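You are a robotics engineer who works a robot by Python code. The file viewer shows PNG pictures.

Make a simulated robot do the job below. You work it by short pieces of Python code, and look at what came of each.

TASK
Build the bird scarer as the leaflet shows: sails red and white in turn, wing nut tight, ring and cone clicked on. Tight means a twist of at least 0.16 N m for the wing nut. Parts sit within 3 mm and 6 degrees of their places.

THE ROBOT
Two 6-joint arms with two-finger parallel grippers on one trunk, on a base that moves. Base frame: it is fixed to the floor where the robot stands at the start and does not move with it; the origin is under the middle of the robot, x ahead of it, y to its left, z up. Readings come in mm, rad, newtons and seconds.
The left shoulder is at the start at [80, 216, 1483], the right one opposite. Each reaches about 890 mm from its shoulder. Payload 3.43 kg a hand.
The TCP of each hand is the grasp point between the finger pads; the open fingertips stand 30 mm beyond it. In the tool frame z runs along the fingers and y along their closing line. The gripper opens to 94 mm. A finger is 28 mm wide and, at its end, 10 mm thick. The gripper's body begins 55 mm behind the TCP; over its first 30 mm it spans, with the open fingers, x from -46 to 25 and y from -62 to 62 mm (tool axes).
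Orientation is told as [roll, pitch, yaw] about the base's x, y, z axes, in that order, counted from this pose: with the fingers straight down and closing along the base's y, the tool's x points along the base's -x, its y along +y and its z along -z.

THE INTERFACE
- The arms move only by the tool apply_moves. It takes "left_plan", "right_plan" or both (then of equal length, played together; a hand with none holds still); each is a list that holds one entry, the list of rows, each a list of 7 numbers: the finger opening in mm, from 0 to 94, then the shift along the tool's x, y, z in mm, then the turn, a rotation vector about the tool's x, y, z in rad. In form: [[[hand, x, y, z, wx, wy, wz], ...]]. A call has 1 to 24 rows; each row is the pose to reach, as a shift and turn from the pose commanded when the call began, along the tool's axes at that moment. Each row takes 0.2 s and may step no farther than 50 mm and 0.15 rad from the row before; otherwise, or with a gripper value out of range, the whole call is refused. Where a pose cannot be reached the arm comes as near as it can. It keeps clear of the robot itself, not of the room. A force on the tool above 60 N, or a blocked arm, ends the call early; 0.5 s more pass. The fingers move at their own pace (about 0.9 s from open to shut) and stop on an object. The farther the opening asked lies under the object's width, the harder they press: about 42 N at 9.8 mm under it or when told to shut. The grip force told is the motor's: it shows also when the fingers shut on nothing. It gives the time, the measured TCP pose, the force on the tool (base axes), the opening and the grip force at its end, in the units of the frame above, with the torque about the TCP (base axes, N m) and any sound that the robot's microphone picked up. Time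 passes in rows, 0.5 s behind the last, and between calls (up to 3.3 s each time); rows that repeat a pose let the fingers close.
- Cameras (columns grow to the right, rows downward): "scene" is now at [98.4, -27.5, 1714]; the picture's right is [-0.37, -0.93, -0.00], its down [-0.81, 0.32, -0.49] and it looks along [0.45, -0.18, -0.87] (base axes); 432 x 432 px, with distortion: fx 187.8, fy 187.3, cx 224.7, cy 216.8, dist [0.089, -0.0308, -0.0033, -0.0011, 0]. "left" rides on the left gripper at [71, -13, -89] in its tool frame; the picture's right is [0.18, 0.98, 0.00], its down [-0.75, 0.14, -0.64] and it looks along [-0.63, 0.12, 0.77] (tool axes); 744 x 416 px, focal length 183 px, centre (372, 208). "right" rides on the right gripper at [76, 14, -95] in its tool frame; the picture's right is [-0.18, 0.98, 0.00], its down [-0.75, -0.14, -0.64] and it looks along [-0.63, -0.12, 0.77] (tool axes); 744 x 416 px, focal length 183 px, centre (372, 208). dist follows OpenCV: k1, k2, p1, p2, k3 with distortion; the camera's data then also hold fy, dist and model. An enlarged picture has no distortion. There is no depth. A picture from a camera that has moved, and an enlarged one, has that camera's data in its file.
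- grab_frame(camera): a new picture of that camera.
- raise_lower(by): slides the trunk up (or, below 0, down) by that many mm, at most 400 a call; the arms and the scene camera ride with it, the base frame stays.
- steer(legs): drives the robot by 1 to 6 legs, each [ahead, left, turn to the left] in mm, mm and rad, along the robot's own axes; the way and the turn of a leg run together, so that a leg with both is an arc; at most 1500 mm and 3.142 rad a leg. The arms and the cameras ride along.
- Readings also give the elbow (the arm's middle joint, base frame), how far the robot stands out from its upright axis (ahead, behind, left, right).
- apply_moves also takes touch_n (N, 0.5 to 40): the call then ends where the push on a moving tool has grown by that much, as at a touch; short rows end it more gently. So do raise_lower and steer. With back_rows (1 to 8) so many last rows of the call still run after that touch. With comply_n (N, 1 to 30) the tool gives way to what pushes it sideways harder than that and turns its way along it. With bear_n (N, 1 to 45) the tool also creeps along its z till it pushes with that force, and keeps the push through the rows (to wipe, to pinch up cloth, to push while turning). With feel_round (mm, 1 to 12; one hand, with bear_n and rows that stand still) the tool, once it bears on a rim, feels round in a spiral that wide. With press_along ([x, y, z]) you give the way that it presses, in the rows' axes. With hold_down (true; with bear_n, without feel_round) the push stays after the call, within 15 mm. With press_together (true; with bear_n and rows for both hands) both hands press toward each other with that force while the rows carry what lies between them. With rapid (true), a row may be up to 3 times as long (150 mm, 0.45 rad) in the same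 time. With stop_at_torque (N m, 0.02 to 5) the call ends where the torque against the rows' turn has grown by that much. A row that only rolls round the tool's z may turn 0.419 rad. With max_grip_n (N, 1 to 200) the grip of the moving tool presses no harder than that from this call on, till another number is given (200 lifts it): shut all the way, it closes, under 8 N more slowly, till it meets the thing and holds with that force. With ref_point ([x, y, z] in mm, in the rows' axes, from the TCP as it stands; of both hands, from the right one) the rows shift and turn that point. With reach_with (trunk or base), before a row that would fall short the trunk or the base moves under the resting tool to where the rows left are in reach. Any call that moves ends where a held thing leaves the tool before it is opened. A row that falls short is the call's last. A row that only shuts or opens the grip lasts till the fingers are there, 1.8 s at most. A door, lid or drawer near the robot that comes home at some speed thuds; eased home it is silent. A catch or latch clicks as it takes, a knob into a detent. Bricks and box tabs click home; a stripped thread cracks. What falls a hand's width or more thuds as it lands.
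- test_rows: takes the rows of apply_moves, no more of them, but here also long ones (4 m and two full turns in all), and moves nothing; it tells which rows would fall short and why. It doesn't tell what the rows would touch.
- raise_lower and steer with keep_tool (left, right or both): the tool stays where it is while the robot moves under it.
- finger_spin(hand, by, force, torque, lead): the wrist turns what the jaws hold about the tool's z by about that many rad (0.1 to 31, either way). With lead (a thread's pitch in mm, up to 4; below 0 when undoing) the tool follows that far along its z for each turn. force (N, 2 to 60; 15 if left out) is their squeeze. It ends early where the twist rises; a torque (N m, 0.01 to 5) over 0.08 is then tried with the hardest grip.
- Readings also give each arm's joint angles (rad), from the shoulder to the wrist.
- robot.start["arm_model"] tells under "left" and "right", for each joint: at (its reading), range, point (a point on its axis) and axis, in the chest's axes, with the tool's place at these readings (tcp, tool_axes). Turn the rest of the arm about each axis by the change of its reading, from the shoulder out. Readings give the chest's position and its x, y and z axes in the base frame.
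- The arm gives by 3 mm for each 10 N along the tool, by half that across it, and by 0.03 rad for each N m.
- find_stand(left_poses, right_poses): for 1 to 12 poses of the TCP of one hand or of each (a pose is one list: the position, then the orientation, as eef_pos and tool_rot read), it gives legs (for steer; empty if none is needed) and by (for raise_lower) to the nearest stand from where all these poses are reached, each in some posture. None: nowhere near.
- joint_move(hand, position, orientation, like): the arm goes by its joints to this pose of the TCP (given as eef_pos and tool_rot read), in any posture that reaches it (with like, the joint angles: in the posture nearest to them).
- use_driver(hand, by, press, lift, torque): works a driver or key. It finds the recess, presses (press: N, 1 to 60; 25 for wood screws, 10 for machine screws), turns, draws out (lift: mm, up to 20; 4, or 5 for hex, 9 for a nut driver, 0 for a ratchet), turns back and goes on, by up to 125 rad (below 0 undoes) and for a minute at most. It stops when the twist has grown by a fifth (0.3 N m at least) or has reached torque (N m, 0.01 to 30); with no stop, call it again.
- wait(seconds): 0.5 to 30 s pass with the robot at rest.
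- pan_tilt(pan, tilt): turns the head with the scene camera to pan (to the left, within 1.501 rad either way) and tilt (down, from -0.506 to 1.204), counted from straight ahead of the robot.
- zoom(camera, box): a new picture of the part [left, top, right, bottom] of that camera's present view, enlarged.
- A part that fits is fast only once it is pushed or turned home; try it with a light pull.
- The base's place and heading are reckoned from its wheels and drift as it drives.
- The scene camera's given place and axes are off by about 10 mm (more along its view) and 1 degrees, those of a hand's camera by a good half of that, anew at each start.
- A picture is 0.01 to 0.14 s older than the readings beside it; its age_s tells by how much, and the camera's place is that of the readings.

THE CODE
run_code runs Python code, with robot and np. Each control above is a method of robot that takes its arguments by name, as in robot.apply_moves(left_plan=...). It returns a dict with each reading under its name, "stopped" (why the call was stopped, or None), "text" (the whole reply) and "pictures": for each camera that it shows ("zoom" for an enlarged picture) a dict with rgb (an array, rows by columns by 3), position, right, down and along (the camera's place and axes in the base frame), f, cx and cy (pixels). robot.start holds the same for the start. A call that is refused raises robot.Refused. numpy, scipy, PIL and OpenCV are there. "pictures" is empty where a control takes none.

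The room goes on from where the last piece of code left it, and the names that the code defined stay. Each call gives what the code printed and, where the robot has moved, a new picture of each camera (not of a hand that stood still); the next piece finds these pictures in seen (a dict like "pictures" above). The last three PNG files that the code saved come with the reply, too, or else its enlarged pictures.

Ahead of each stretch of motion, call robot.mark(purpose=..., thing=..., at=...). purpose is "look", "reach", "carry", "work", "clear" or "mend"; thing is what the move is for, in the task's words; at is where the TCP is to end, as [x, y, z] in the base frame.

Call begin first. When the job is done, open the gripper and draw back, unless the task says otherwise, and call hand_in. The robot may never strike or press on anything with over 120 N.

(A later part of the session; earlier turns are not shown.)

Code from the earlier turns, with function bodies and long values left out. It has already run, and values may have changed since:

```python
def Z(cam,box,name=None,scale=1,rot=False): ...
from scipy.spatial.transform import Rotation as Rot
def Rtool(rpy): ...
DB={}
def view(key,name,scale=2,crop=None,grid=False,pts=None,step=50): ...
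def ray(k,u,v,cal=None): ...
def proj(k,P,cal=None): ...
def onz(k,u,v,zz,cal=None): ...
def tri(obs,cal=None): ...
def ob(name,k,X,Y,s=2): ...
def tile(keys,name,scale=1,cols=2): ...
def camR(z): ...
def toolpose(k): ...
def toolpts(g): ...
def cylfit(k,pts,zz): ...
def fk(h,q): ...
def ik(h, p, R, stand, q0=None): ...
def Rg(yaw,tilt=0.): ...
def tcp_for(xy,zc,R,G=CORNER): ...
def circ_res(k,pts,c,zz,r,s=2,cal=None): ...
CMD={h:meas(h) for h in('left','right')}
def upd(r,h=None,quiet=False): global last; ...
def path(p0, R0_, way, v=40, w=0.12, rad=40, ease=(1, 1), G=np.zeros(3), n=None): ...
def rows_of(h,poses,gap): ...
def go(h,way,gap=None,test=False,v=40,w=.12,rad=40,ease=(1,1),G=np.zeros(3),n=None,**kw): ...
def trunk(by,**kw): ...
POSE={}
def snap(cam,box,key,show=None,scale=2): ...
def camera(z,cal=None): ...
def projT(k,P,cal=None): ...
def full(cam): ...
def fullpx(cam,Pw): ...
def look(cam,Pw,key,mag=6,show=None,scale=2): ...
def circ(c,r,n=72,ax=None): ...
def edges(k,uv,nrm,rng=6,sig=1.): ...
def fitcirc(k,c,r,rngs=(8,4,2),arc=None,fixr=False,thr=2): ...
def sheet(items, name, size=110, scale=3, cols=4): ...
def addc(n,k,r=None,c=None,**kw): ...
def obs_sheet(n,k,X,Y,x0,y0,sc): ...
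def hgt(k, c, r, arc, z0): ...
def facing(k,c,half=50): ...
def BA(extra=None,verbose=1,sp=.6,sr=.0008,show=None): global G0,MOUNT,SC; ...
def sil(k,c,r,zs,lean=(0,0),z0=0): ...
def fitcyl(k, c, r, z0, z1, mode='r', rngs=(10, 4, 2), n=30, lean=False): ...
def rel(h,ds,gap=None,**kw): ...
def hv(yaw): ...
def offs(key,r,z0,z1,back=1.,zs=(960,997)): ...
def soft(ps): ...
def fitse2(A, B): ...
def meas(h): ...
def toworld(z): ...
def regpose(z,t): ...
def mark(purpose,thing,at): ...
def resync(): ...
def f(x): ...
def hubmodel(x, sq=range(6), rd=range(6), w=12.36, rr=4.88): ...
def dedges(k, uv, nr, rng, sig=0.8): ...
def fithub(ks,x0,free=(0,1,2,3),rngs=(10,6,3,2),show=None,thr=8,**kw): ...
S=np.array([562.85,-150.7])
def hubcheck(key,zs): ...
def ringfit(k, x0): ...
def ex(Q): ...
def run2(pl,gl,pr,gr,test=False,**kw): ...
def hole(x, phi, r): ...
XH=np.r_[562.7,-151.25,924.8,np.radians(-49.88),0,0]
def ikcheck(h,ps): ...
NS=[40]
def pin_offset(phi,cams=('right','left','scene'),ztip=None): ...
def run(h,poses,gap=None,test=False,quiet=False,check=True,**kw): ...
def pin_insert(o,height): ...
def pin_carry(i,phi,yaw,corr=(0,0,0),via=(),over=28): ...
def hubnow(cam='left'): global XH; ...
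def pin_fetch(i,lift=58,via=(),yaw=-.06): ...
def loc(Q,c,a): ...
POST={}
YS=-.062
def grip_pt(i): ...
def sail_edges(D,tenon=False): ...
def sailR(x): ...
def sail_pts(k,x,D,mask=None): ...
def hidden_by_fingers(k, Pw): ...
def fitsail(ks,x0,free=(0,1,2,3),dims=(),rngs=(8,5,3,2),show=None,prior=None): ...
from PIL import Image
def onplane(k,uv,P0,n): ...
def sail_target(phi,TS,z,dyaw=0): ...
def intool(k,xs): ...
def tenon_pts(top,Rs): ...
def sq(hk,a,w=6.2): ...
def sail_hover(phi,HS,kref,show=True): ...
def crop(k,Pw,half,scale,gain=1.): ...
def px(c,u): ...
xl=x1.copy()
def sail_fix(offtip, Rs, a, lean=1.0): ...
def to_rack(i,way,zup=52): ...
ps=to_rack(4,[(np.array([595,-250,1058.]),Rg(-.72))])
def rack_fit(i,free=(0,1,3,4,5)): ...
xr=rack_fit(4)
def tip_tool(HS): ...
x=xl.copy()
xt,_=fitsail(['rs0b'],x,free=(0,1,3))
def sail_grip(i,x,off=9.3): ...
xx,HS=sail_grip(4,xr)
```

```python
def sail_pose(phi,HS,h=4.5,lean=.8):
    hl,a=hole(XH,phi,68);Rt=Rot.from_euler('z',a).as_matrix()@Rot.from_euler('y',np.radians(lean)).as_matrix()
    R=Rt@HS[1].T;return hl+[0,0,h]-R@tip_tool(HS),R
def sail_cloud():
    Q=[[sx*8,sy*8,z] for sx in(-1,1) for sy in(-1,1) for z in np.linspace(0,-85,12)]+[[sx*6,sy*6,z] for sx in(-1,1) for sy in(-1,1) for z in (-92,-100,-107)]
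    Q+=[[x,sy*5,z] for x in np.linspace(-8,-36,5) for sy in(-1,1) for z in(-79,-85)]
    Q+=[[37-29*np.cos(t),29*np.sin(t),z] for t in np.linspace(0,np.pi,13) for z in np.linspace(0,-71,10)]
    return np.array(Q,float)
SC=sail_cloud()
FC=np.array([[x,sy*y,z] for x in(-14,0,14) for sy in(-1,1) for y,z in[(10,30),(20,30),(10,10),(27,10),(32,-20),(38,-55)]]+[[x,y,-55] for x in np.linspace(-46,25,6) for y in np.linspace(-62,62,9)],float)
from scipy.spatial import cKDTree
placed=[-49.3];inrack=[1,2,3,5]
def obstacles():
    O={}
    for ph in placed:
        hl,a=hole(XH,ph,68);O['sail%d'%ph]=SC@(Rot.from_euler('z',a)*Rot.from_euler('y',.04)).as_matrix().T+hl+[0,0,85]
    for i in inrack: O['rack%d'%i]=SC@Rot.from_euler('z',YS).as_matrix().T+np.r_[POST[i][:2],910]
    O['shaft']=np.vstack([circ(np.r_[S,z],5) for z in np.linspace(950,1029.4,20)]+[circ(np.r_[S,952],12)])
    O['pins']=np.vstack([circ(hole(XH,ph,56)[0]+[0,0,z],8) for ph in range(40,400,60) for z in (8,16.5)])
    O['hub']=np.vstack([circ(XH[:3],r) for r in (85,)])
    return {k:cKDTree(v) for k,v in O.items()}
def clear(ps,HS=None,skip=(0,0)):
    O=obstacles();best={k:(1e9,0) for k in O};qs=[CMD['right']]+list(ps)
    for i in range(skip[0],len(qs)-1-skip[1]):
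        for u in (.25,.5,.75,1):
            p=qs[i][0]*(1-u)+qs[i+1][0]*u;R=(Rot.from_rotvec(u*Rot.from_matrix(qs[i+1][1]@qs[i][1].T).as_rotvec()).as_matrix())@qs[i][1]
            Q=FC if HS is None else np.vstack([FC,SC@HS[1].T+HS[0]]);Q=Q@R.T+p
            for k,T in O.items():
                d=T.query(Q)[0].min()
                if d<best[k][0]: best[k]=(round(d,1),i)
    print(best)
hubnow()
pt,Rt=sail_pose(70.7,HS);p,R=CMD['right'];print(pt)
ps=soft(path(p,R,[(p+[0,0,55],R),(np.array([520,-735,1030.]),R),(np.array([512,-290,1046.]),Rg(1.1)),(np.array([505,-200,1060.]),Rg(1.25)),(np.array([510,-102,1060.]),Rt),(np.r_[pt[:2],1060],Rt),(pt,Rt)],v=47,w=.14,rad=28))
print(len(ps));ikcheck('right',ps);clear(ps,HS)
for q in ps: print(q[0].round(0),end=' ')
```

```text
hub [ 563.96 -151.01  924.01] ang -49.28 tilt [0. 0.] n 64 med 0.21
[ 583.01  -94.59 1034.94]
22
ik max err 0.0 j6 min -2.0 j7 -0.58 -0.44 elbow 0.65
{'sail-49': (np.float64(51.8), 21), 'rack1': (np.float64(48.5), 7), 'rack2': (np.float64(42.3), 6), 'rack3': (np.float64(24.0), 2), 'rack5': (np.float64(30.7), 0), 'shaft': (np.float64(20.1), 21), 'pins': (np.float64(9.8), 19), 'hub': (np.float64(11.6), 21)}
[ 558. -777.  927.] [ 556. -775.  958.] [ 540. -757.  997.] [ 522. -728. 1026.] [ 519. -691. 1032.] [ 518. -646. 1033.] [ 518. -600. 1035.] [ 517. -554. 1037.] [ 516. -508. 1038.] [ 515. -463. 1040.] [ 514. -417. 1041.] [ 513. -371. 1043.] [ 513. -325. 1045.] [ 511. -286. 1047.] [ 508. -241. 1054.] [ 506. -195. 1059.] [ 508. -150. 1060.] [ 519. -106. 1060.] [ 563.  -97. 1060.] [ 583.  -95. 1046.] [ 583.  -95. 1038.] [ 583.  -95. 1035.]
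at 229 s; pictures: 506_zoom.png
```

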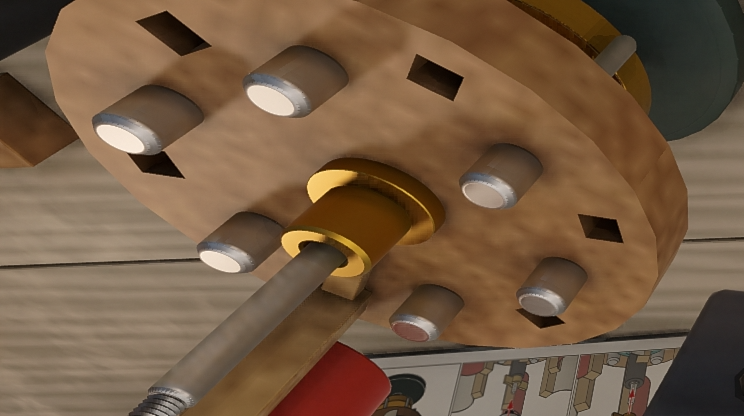

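```python
def hubnow(cam='left'):
    global XH
    NS[0]+=1;k='h%d'%NS[0];look(cam,np.r_[S,930],k,mag=4.5 if cam=='left' else 6);x=fithub(k,XH,free=(0,1,2,3,4,5) if cam=='left' else (0,1,3),rngs=(8,4,2))
    XH=np.r_[562.4,-151.1,924.8,x[3],x[4],x[5]];return k
def hole(x,phi,r):
    a0=np.degrees(x[3])+(30 if r==56 else 0);a=np.radians(a0+60*np.round((phi-a0)/60))
    return x[:3]+Rot.from_rotvec([x[4],x[5],0]).apply([r*np.cos(a),r*np.sin(a),0]),a
hubnow();print(XH)
pt,Rt=sail_pose(70.7,HS,h=5.5);p,R=CMD['right'];print(pt)
ps=[(p+[0,0,4],R)]+soft(path(p+[0,0,4],R,[(p+[0,0,60],R),(np.array([528,-740,1030.]),R),(np.array([535,-330,1036.]),Rg(1.05)),(np.array([508,-215,1059.]),Rg(1.25)),(np.array([510,-100,1060.]),Rt),(np.r_[pt[:2],1062],Rt),(pt,Rt)],v=47,w=.14,rad=24))
print(len(ps));o=ikcheck('right',ps);clear(ps,HS,skip=(0,1))
assert o[:,3].min()>-1.995
mark('carry','red sail',pt-[0,0,27])
r=run('right',ps,gap=5)
def sail_hover(phi,HS,kref,show=True):
    NS[0]+=1;n=NS[0]
    snap('right',[225,0,535,173],'r%dh'%n);snap('right',[315,110,439,215],'r%d'%n)
    p,R=POSE[DB['r%d'%n]['pid']]
    xh=fithub('r%dh'%n,XH,free=(0,1,2,3,4,5),rngs=(6,3,2));hk,a=hole(xh,phi,68)
    top=p+R@HS[0];Rs=R@HS[1];tip=top+Rs@[0,0,-107];off=tip-hk
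    dy=(np.arctan2(Rs[1,0],Rs[0,0])-a+np.pi)%(2*np.pi)-np.pi
    print('tip offset',off,'rad/tan',Rot.from_euler('z',-a).apply(off)[:2],'dyaw',np.degrees(dy).round(2),'sail lean',np.degrees(Rs[:2,2]),'meas-cmd',p-CMD['right'][0])
    its=[('r%d'%n,top+Rs@[-12,0,-85],[tenon_pts(top,Rs),sq(hk,a)],'r',190)]
    for cam in('left','scene'):
        k='%s%d'%(cam[0],n)
        try:
            if cam=='left': look(cam,np.r_[S,930],k+'h',mag=4.5);look(cam,hk+[0,0,12],k)
            else: look(cam,np.r_[S,945],k);DB[k+'h']=DB[k]
            x=fithub(k+'h',np.r_[XH[:3],xh[3:]],free=(0,1,3),rngs=(6,3,2));h2,a2=hole(x,phi,68);d=h2-hk
            Q=tenon_pts(top+d,Rs);its.append((k,h2+[0,0,12],[Q,sq(h2,a2)],k,int(np.ptp(proj(k,Q),axis=0).max()*.9+10)))
        except Exception as e: print(cam,e)
    sheet(its,'a.png',size=140,scale=4,cols=3)
    A=DB[kref]['rgb'].astype(float);B=DB['r%d'%n]['rgb'].astype(float)
    Image.fromarray(np.dstack([A[...,0],B[...,0],B[...,0]]).astype('uint8')).resize((1116,624),Image.LANCZOS).save('b.png')
    return off,dy,Rs,n,a
def tenon_pts(top,Rs):
    E=[]
    for sx in(-1,1):
        for sy in(-1,1):
            E+= [[sx*5.75,sy*5.75,z] for z in np.linspace(-86,-104.5,8)]+[[sx*7.85,sy*7.85,z] for z in np.linspace(-85,-45,9)]+[[sx*4.5,sy*4.5,-107]]
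    for sy in(-1,1):
        for z in (-79.3,-85): E+=[[x,sy*5,z] for x in np.linspace(-8,-35.8,8)]
    return np.array(E)@Rs.T+top
off,dy,Rs,n,a=sail_hover(70.7,HS,'rs4')
```

```text
hub [ 562.75 -149.79  924.74] ang -49.71 tilt [0.35 0.48] n 70 med 0.06
[ 562.4  -151.1   924.8    -0.87    0.01    0.01]
[ 583.23  -94.54 1036.14]
23
ik max err 0.0 j6 min -1.97 j7 -0.63 -0.43 elbow 0.66
{'sail-49': (np.float64(41.9), 14), 'rack1': (np.float64(34.0), 8), 'rack2': (np.float64(31.0), 7), 'rack3': (np.float64(26.6), 3), 'rack5': (np.float64(30.7), 0), 'shaft': (np.float64(20.5), 21), 'pins': (np.float64(10.6), 16), 'hub': (np.float64(13.7), 21)}
t 234.4 stopped: None
  right [585.3, -95.6, 1035.9] [0.007, -0.023, 1.234] F [-0.5, -0.2, -0.6] T [-0.03, 0.01, -0.04] gap 19.2 42.4 q [-0.59, 0.86, 0.0, 0.66, 0.016, -1.504, -0.506]
  chest [17.7, -306.2, 1501.4] [18.1, -307.7, 0.137]
  > right joints allow a turn about the tool's z of: [3.491, -2.443]
  world [ 584.84  -96.63 1035.9 ] meas-cmd [ 1.61 -2.09 -0.24] [-0.03  0.16 -0.07]
hub [ 563.55 -151.07  927.84] ang -49.42 tilt [-3.56  2.89] n 34 med 0.08
tip offset [ 0.98 -2.04  7.36] rad/tan [-1.6  -1.61] dyaw -0.35 sail lean [0.43 0.78] meas-cmd [ 1.97 -2.   -0.41]
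hub [ 563.   -153.01  924.8 ] ang -49.08 tilt [-3.56  2.89] n 16 med 0.36
scene The truth value of an array with more than one element is ambiguous. Use a.any() or a.all()
at 234 s; pictures: scene, right, a.png, b.png
```

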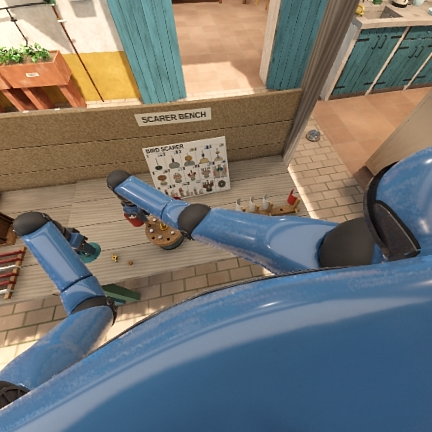

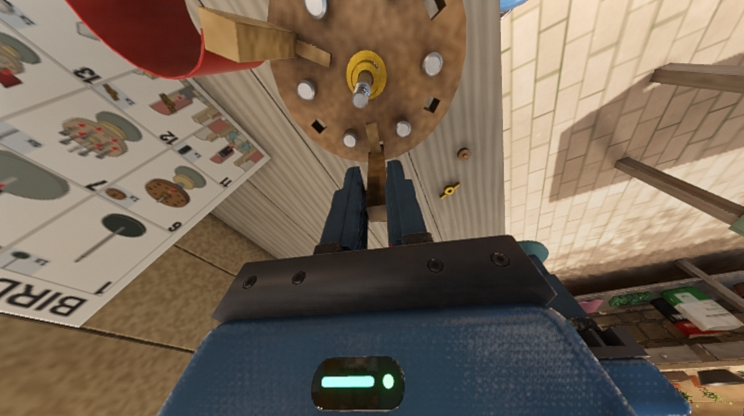

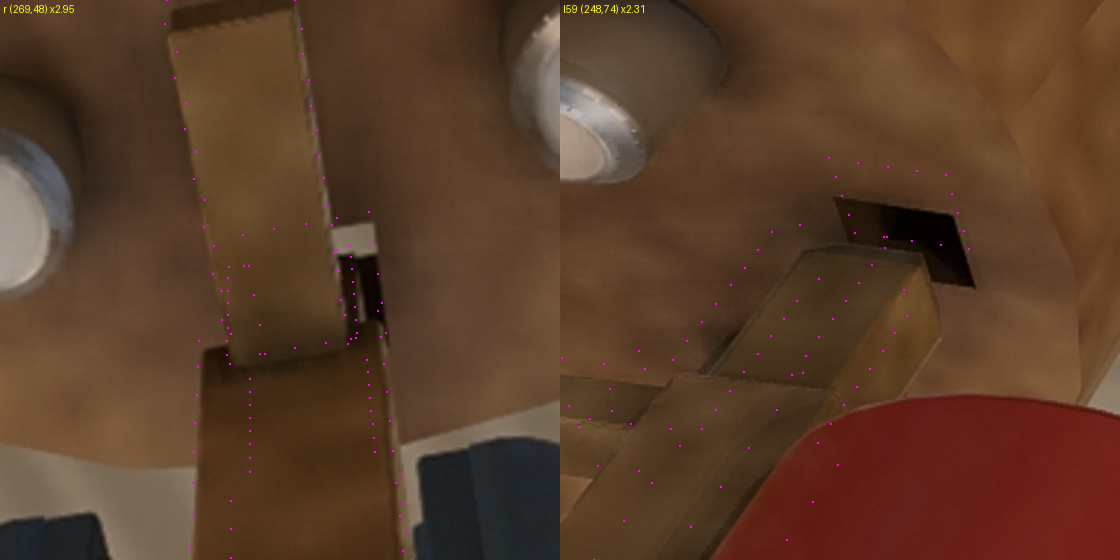

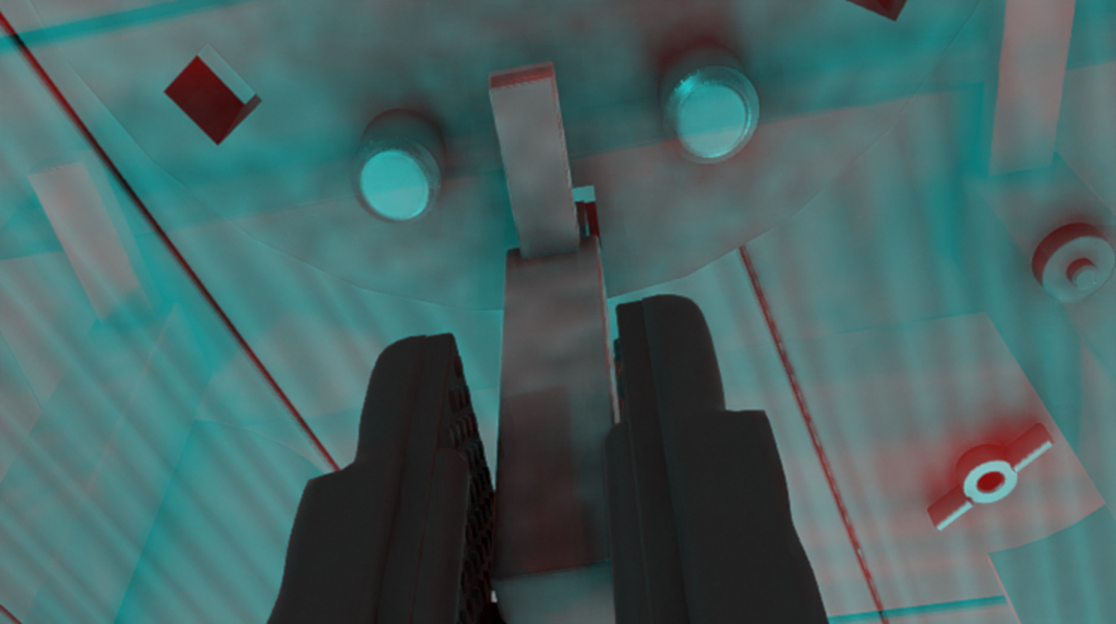

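```python
def sail_hover(phi,HS,kref,cams=('left','scene')):
    NS[0]+=1;n=NS[0]
    snap('right',[225,0,535,173],'r%dh'%n);snap('right',[315,110,439,215],'r%d'%n)
    p,R=POSE[DB['r%d'%n]['pid']]
    xh=fithub('r%dh'%n,XH,free=(0,1,2,3),rngs=(8,4,2));hk,a=hole(xh,phi,68)
    top=p+R@HS[0];Rs=R@HS[1];tip=top+Rs@[0,0,-107];off=tip-hk
    dy=(np.arctan2(Rs[1,0],Rs[0,0])-a+np.pi)%(2*np.pi)-np.pi
    print('tip offset',off,'rad/tan',Rot.from_euler('z',-a).apply(off)[:2],'dyaw',np.degrees(dy).round(2),'sail lean',np.degrees(Rs[:2,2]),'meas-cmd',p-CMD['right'][0])
    its=[('r%d'%n,top+Rs@[-12,0,-85],[tenon_pts(top,Rs),sq(hk,a)],'r',190)]
    for cam in cams:
        k='%s%d'%(cam[0],n)
        try:
            if cam=='left': look(cam,np.r_[S,930],k+'h',mag=4.5);look(cam,hk+[0,0,12],k)
            else: look(cam,np.r_[S,945],k);DB[k+'h']=DB[k]
            x=fithub(k+'h',XH,free=(0,1,3),rngs=(6,3,2));h2,a2=hole(x,phi,68);d=h2-hk
            Q=tenon_pts(top+d,Rs);its.append((k,h2+[0,0,12],[Q,sq(h2,a2)],k,int(np.ptp(proj(k,Q),axis=0).max()*.9+10)))
        except Exception as e: print(cam,'failed')
    sheet(its,'a.png',size=140,scale=4,cols=3)
    A=DB[kref]['rgb'].astype(float);B=DB['r%d'%n]['rgb'].astype(float)
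    Image.fromarray(np.dstack([A[...,0],B[...,0],B[...,0]]).astype('uint8')).resize((1116,624),Image.LANCZOS).save('b.png')
    return off,dy,Rs,n,a
off,dy,Rs,n,a=sail_hover(70.7,HS,'rs4')
view('l%d'%n,'b.png',scale=2)
```

```text
hub [ 562.97 -150.93  924.76] ang -49.78 tilt [0.35 0.48] n 34 med 0.08
tip offset [ 1.04 -2.21  5.12] rad/tan [-1.73 -1.72] dyaw 0.01 sail lean [0.43 0.78] meas-cmd [ 1.97 -2.   -0.41]
hub [ 563.25 -149.88  924.8 ] ang -49.71 tilt [0.35 0.48] n 55 med 0.15
scene failed
at 234 s; pictures: a.png, b.png
```

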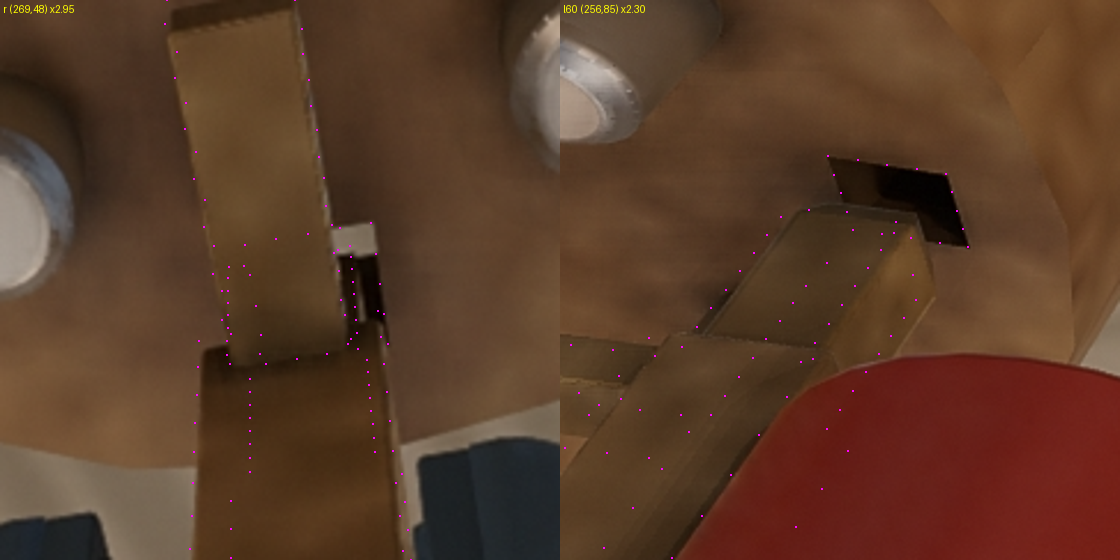

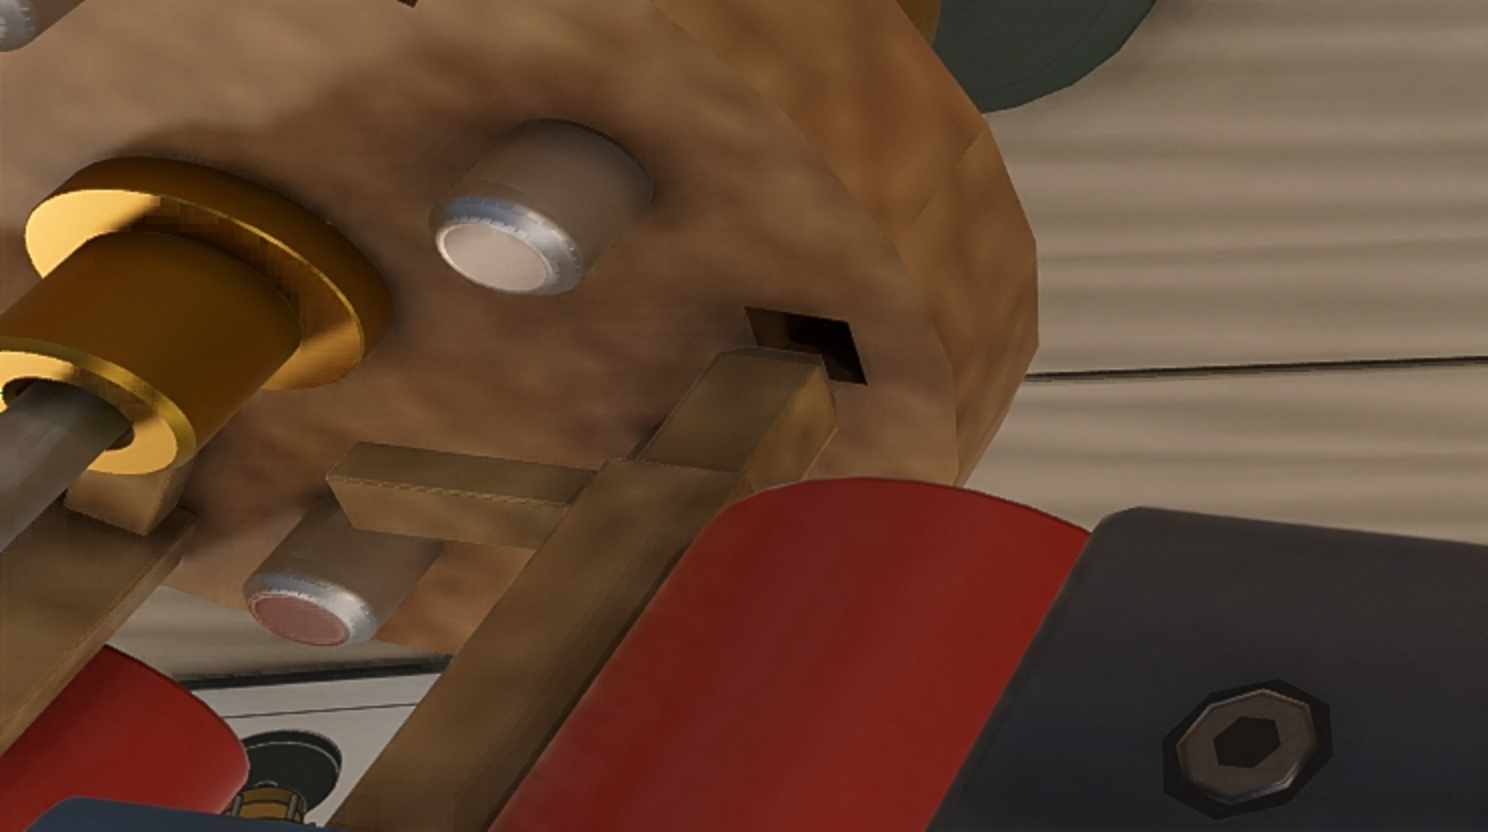

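```python
k='l%d'%n;x=fithub(k+'h',XH,free=(0,1,3),rngs=(6,3,2));h2,a2=hole(x,70.7,68);Rz=Rot.from_euler('z',a2).as_matrix()
for uv in [(744,306),(850,322),(867,385)]: print('hole',(Rz.T@(onplane(k,np.array(uv)/2,h2,np.array([0,0,1.]))-h2)).round(1))
t=-1.4
for nm,uv,yy in [('ten in',(717,353),5.75),('ten out',(812,364),5.75),('ten out far',(836,428),-5.75),('tip out',(820,354),4.6),('foot in',(607,461),7.85),('foot out',(740,473),7.85),('toe end bot',(360,442),5),('toe end top',(327,478),5),('post in up',(340,820),7.85)]:
    print(nm,(Rz.T@(onplane(k,np.array(uv)/2,h2+Rz@[0,t+yy,0],Rz[:,1])-h2)).round(1))
print(Rz.T@(camera(k)[0]-h2))
```

```text
hub [ 563.25 -149.88  924.8 ] ang -49.71 tilt [0.35 0.48] n 55 med 0.15
hole [-6.3  6.1  0. ]
hole [6.5 6.1 0. ]
hole [ 6.2 -6.3  0. ]
ten in [-6.4  4.4  6.7]
ten out [4.7 4.3 6.3]
ten out far [ 5.7 -7.1  7. ]
tip out [4.  3.2 3.6]
foot in [-7.5  6.5 26.7]
foot out [ 6.8  6.4 25.8]
toe end bot [-35.1   3.6  26.8]
toe end top [-35.1   3.6  32.4]
post in up [-5.7  6.5 74.9]
[152.27 250.99 201.38]
at 234 s; pictures: none, as the robot has not moved
```

```python
def sail_insert(c,h):
    c=np.r_[c[:2],0];mark('carry',thing,CMD['right'][0]+c-[0,0,h+22])
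    r=rel('right',[c+[0,0,-z] for z in (1,h-1,h+3,h+8,h+13,h+17,h+20,h+22,h+23.5)],gap=5,touch_n=6)
    snap('right',[225,0,535,173],'tmp','a.png');look('left',np.r_[S,950],'tmp2',mag=3,show='b.png');return r
thing='red sail'
r=sail_insert([-.8,.9],4.8)
```

```text
t 236.5 stopped: None
  right [585.0, -91.9, 1010.0] [0.008, -0.021, 1.234] F [-0.6, -1.1, 2.5] T [-0.03, 0.06, 0.01] gap 19.2 41.9 q [-0.595, 0.939, 0.0, 0.419, 0.017, -1.342, -0.504]
  chest [17.5, -306.0, 1500.9] [18.2, -307.7, 0.137]
  > right joints allow a turn about the tool's z of: [3.491, -2.443]
  world [ 584.53  -92.93 1010.  ] meas-cmd [2.1  0.71 2.16] [-0.12  0.25 -0.07]
at 236 s; pictures: scene, right, a.png, b.png
```

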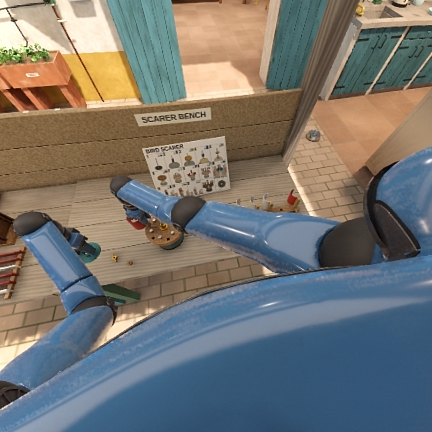

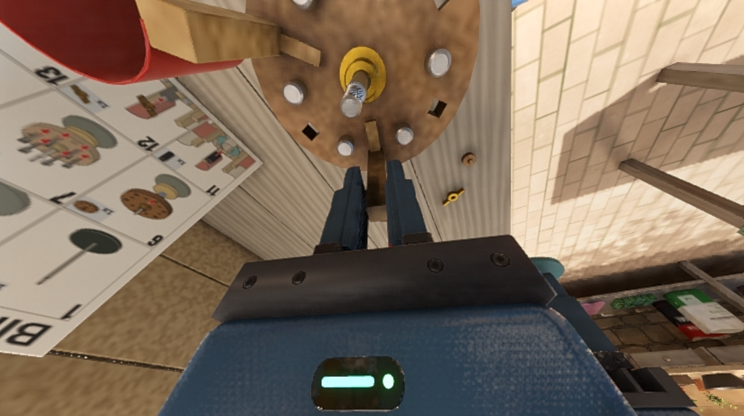

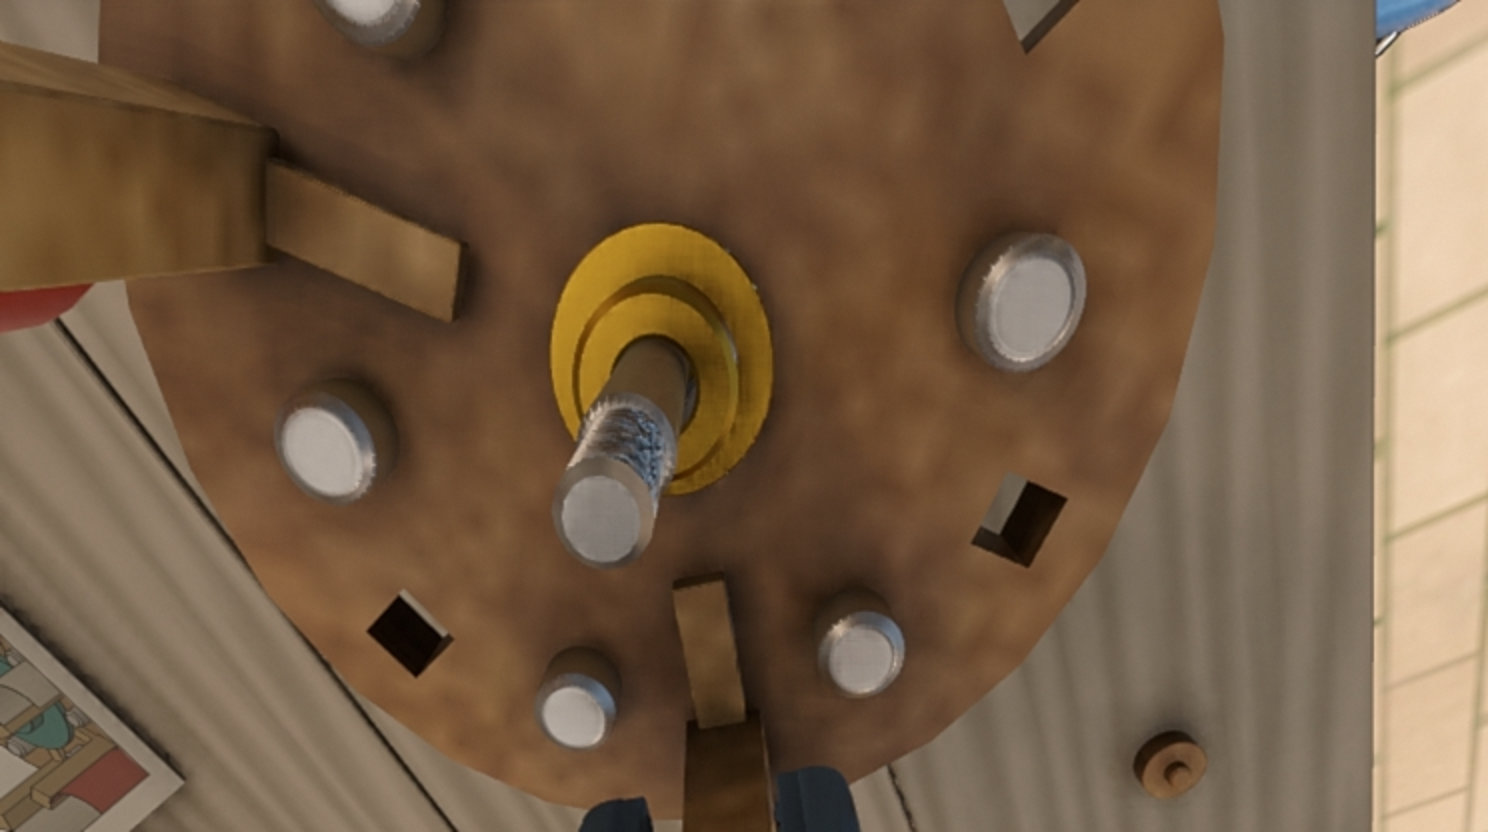

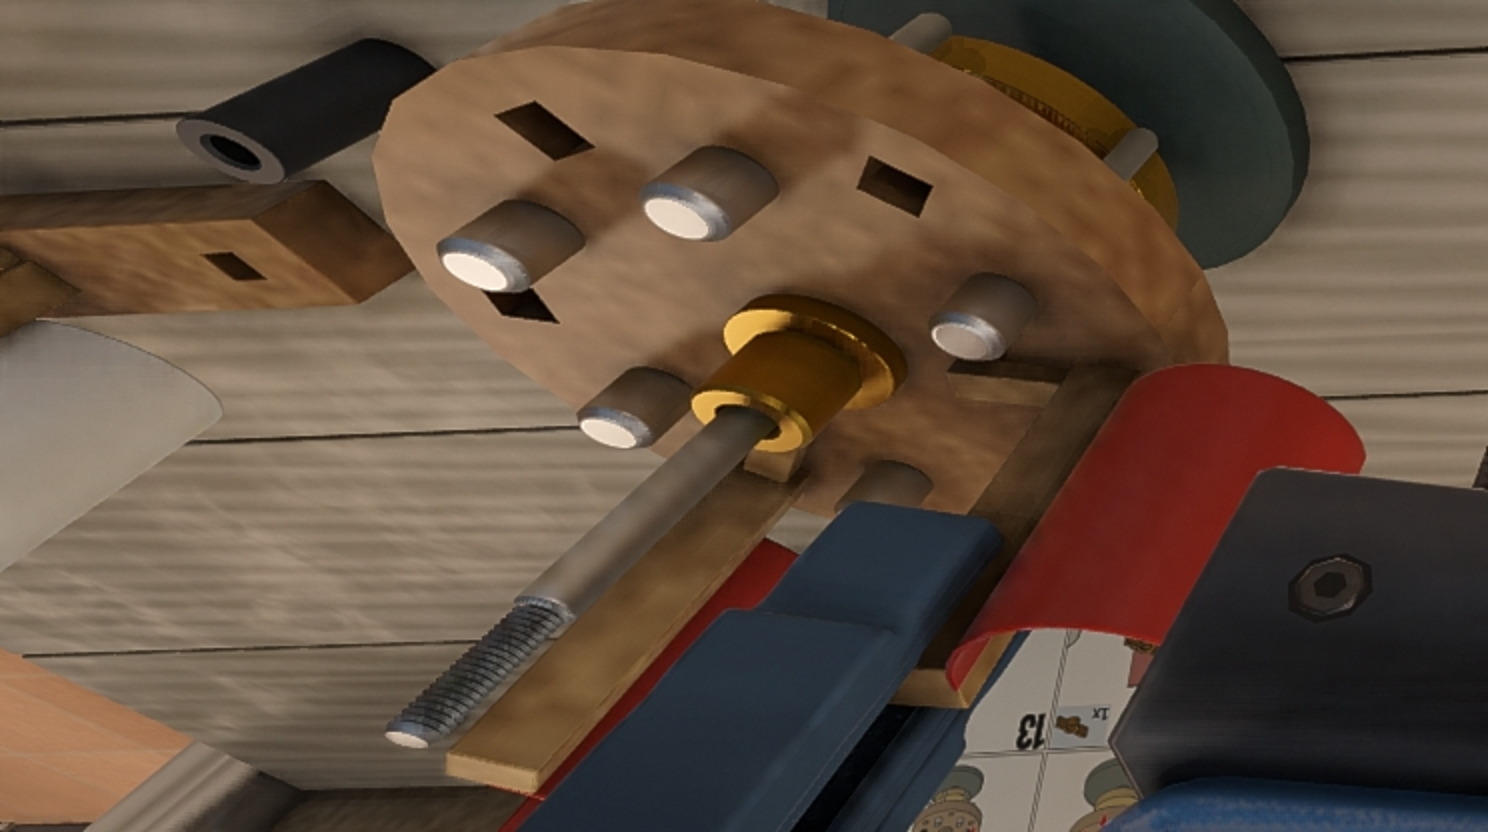

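```python
placed=[-49.3,70.7]
def to_rack(i,way,zup=52,v=46):
    p,R=CMD['right'];g=POST[i]-9.8*hv(YS)-[.6,-1.2,0];g=np.r_[g[:2],954];Rn=Rg(YS)
    up=p-R[:,2]*zup
    ps=path(p,R,[(up,R)]+way+[(g+[0,0,30],Rn),(g,Rn)],v=v,w=.14,rad=18)
    ps=[(p,R)]+soft(ps);print(len(ps));ikcheck('right',ps);clear(ps,skip=(3,0))
    return ps
ps=to_rack(5,[(np.array([590,-190,1072.]),Rg(1.0))],zup=62,v=47)
print([q[0].round(0) for q in ps[:6]])
mark('reach','red sail',ps[-1][0]-[0,0,44])
r=run('right',ps,gap=34)
xr=rack_fit(5)
hubnow()
look('left',np.r_[S,960],'tmp',mag=2.5,show='b.png')
```

```text
23
ik max err 0.0 j6 min -1.93 j7 -0.61 -0.38 elbow 0.46
{'sail-49': (np.float64(29.4), 5), 'sail70': (np.float64(20.1), 3), 'rack1': (np.float64(78.8), 14), 'rack2': (np.float64(69.2), 15), 'rack3': (np.float64(59.8), 17), 'rack5': (np.float64(14.2), 22), 'shaft': (np.float64(11.4), 4), 'pins': (np.float64(87.3), 3), 'hub': (np.float64(105.5), 3)}
[array([ 582.,  -94., 1008.]), array([ 582.,  -94., 1024.]), array([ 582.,  -95., 1055.]), array([ 585., -130., 1071.]), array([ 589., -175., 1072.]), array([ 588., -219., 1068.])]
t 241.6 stopped: None
  right [548.4, -850.2, 954.1] [-0.001, -0.003, -0.066] F [0.1, 0.0, -0.6] T [0.02, 0.03, 0.0] gap 34.0 0.0 q [0.819, 0.578, 0.0, 0.925, 0.002, -1.497, -0.613]
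  chest [16.7, -306.2, 1502.2] [18.1, -307.7, 0.137]
  > right joints allow a turn about the tool's z of: [3.491, -2.269]
  world [ 550.31 -851.34  954.1 ] meas-cmd [-2.51  1.32  0.1 ] [-0.07 -0.17 -0.05]
sail top [ 565.32 -853.34  910.  ] foot [ 559.84 -853.38  825.18] yaw -3.49 tilt [-0.03  3.69] n 54 med 0.15 {}
hub [ 564.29 -154.27  921.38] ang -50.49 tilt [-0.31  1.58] n 44 med 0.25
at 242 s; pictures: scene, right, a.png, b.png
```

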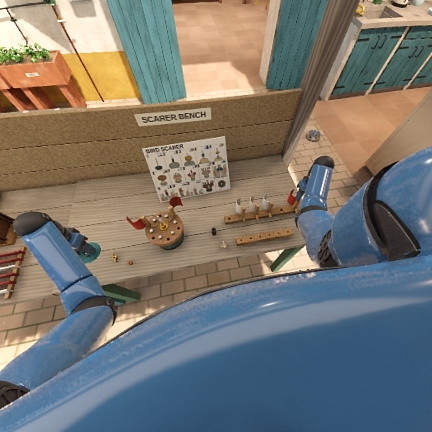

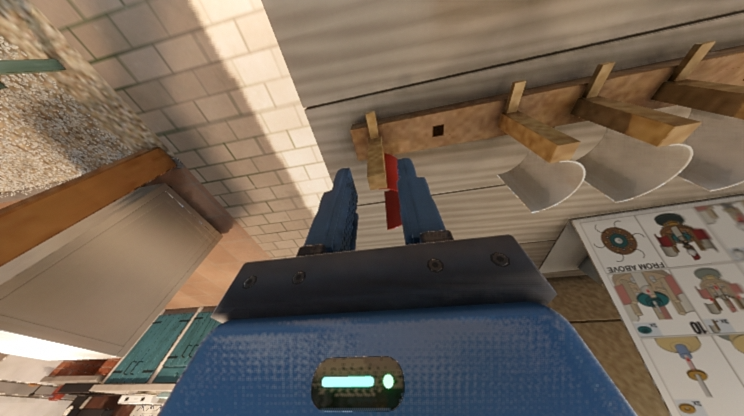

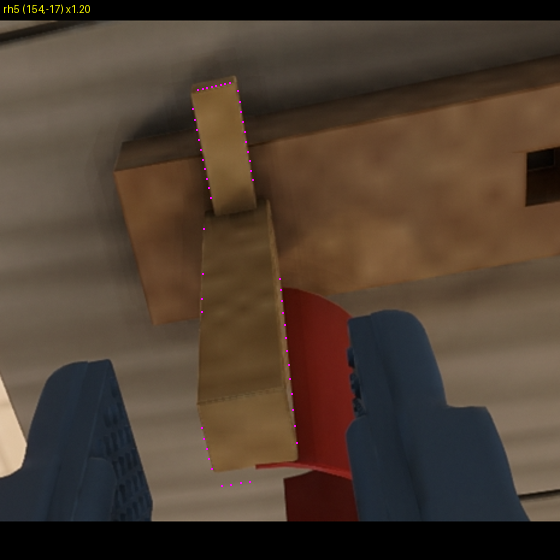

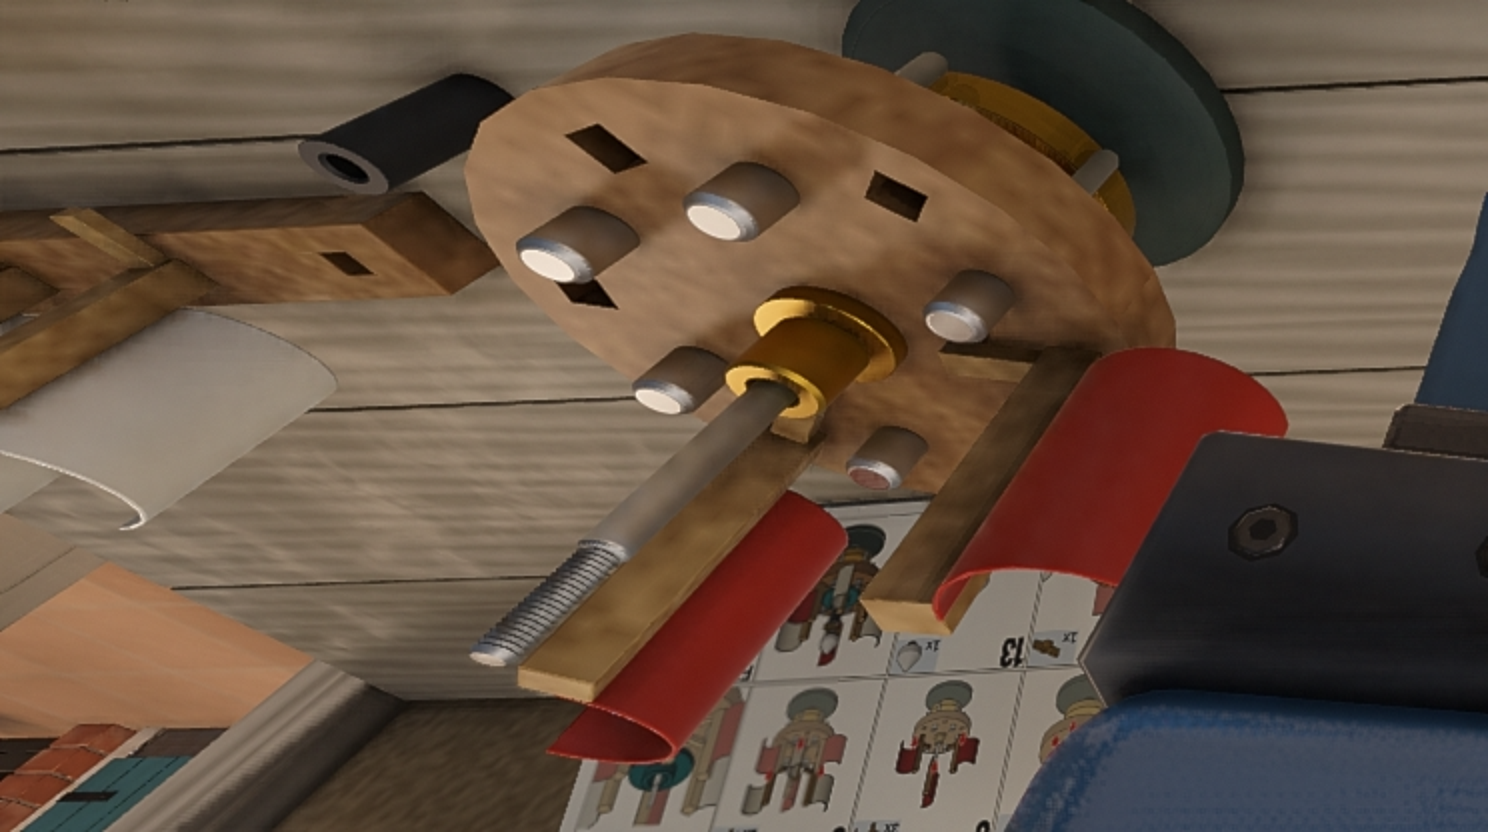

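```python
XH=np.r_[562.4,-151.1,924.8,np.radians([-49.7,.2,.55])]
k='h%d'%NS[0];x=fithub(k,np.r_[562.75,-149.8,924.74,XH[3:]],free=(0,1,3,4,5),rngs=(3,2,2),show='b.png')
def rack_fit(i,snapit=True):
    k='rh%d'%i
    if snapit: snap('right',[320,100,440,200],k)
    res=[]
    for d in (-3,-2,-1,0,1):
        x0=np.r_[POST[i][:2]+d*hv(YS)[:2],910,YS,0,np.radians(2.3)]
        x,_=fitsail([k],x0,free=(0,1,3),rngs=(5,3,2));res.append(x)
    return res
res=rack_fit(5,False)
xr,_=fitsail(['rh5'],res[1],free=(0,1,3,4,5),rngs=(2,2),show='a.png')
```

```text
hub [ 563.35 -150.23  924.74] ang -49.66 tilt [0.11 0.48] n 44 med 0.11
sail top [ 559.47 -853.6   910.  ] foot [ 556.06 -853.6   825.07] yaw -4.46 tilt [0.  2.3] n 28 med 0.25 {}
sail top [ 562.07 -853.18  910.  ] foot [ 558.66 -853.18  825.07] yaw -3.15 tilt [0.  2.3] n 58 med 0.17 {}
sail top [ 562.08 -853.16  910.  ] foot [ 558.66 -853.16  825.07] yaw -3.11 tilt [0.  2.3] n 63 med 0.2 {}
sail top [ 563.51 -853.3   910.  ] foot [ 560.1  -853.3   825.07] yaw -3.19 tilt [0.  2.3] n 58 med 0.2 {}
sail top [ 562.98 -853.24  910.  ] foot [ 559.57 -853.24  825.07] yaw -3.15 tilt [0.  2.3] n 51 med 0.19 {}
sail top [ 561.78 -853.09  910.  ] foot [ 558.74 -853.23  825.05] yaw -3.2 tilt [-0.1   2.05] n 64 med 0.19 {}
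at 242 s; pictures: b.png, a.png
```

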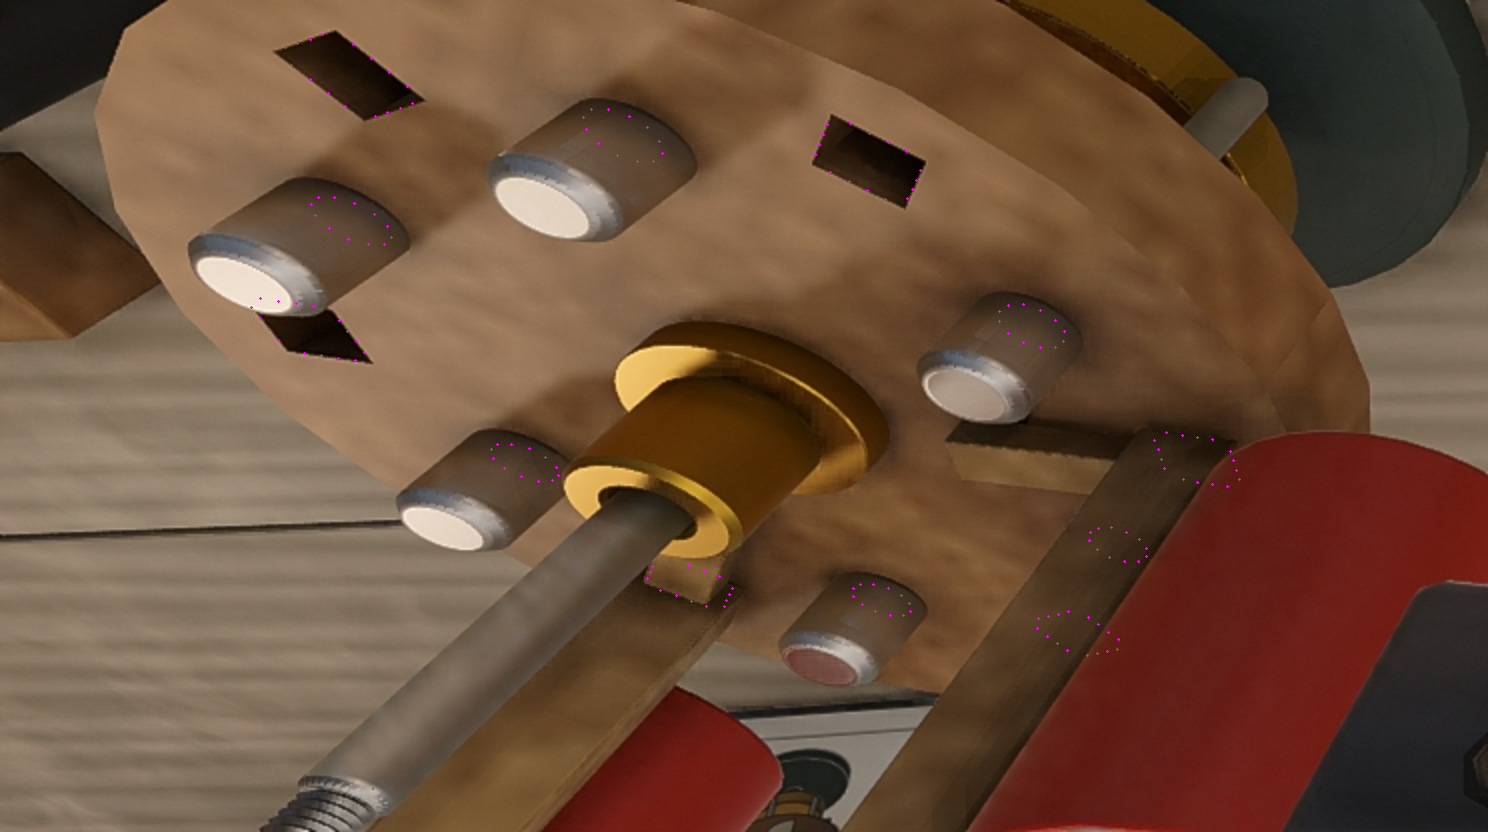

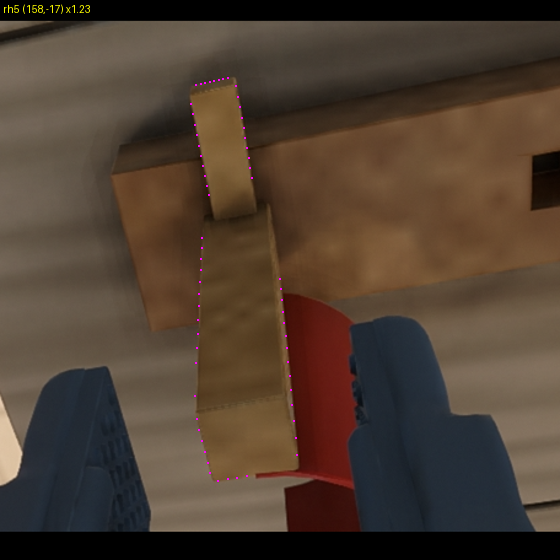

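```python
XH[3:]=np.radians([-49.66,.11,.48])
def sail_grip(i,x,off=9.3):
    z=full('right');p,R=POSE[z['pid']];err=p-CMD['right'][0]
    g=np.r_[x[:2],910.5]-off*hv(x[3])-.7*err;Rn=Rg(x[3])
    print('err',err)
    ps=soft(path(*CMD['right'],[(np.r_[g[:2],CMD['right'][0][2]-12],Rn),(g,Rn)],v=14,rad=8))
    run('right',ps+[ps[-1]],gap=[34]*len(ps)+[5])
    k='rs%d'%i;snap('right',[315,110,439,215],k)
    xx=fitsail([k],x,free=(0,1,3,4),show='a.png')[0];H=intool(k,xx);print('top',H[0],'tip',tip_tool(H))
    A=DB['rs4']['rgb'].astype(float);B=DB[k]['rgb'].astype(float)
    Image.fromarray(np.dstack([A[...,0],B[...,0],B[...,0]]).astype('uint8')).resize((1116,624),Image.LANCZOS).save('b.png')
    return xx,H
xx,HS=sail_grip(5,xr)
```

```text
err [-2.52  1.32  0.67]
t 243.9 stopped: None
  right [551.7, -853.7, 911.3] [-0.003, -0.002, -0.059] F [-0.6, 0.2, 0.5] T [-0.07, 0.0, 0.01] gap 18.9 42.1 q [0.819, 0.654, 0.0, 0.646, 0.0, -1.297, -0.621]
  chest [16.8, -306.5, 1502.2] [18.2, -307.7, 0.137]
  > right joints allow a turn about the tool's z of: [3.491, -2.269]
  world [ 553.63 -854.83  911.3 ] meas-cmd [-0.63 -1.34  1.27] [-0.18 -0.1  -0.  ]
sail top [ 562.72 -854.62  910.  ] foot [ 559.67 -854.56  825.05] yaw -3.74 tilt [0.04 2.05] n 44 med 0.24 {}
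top [-9.13  0.35  0.86] tip [ -5.08   0.53 107.79]
at 244 s; pictures: scene, right, a.png, b.png
```

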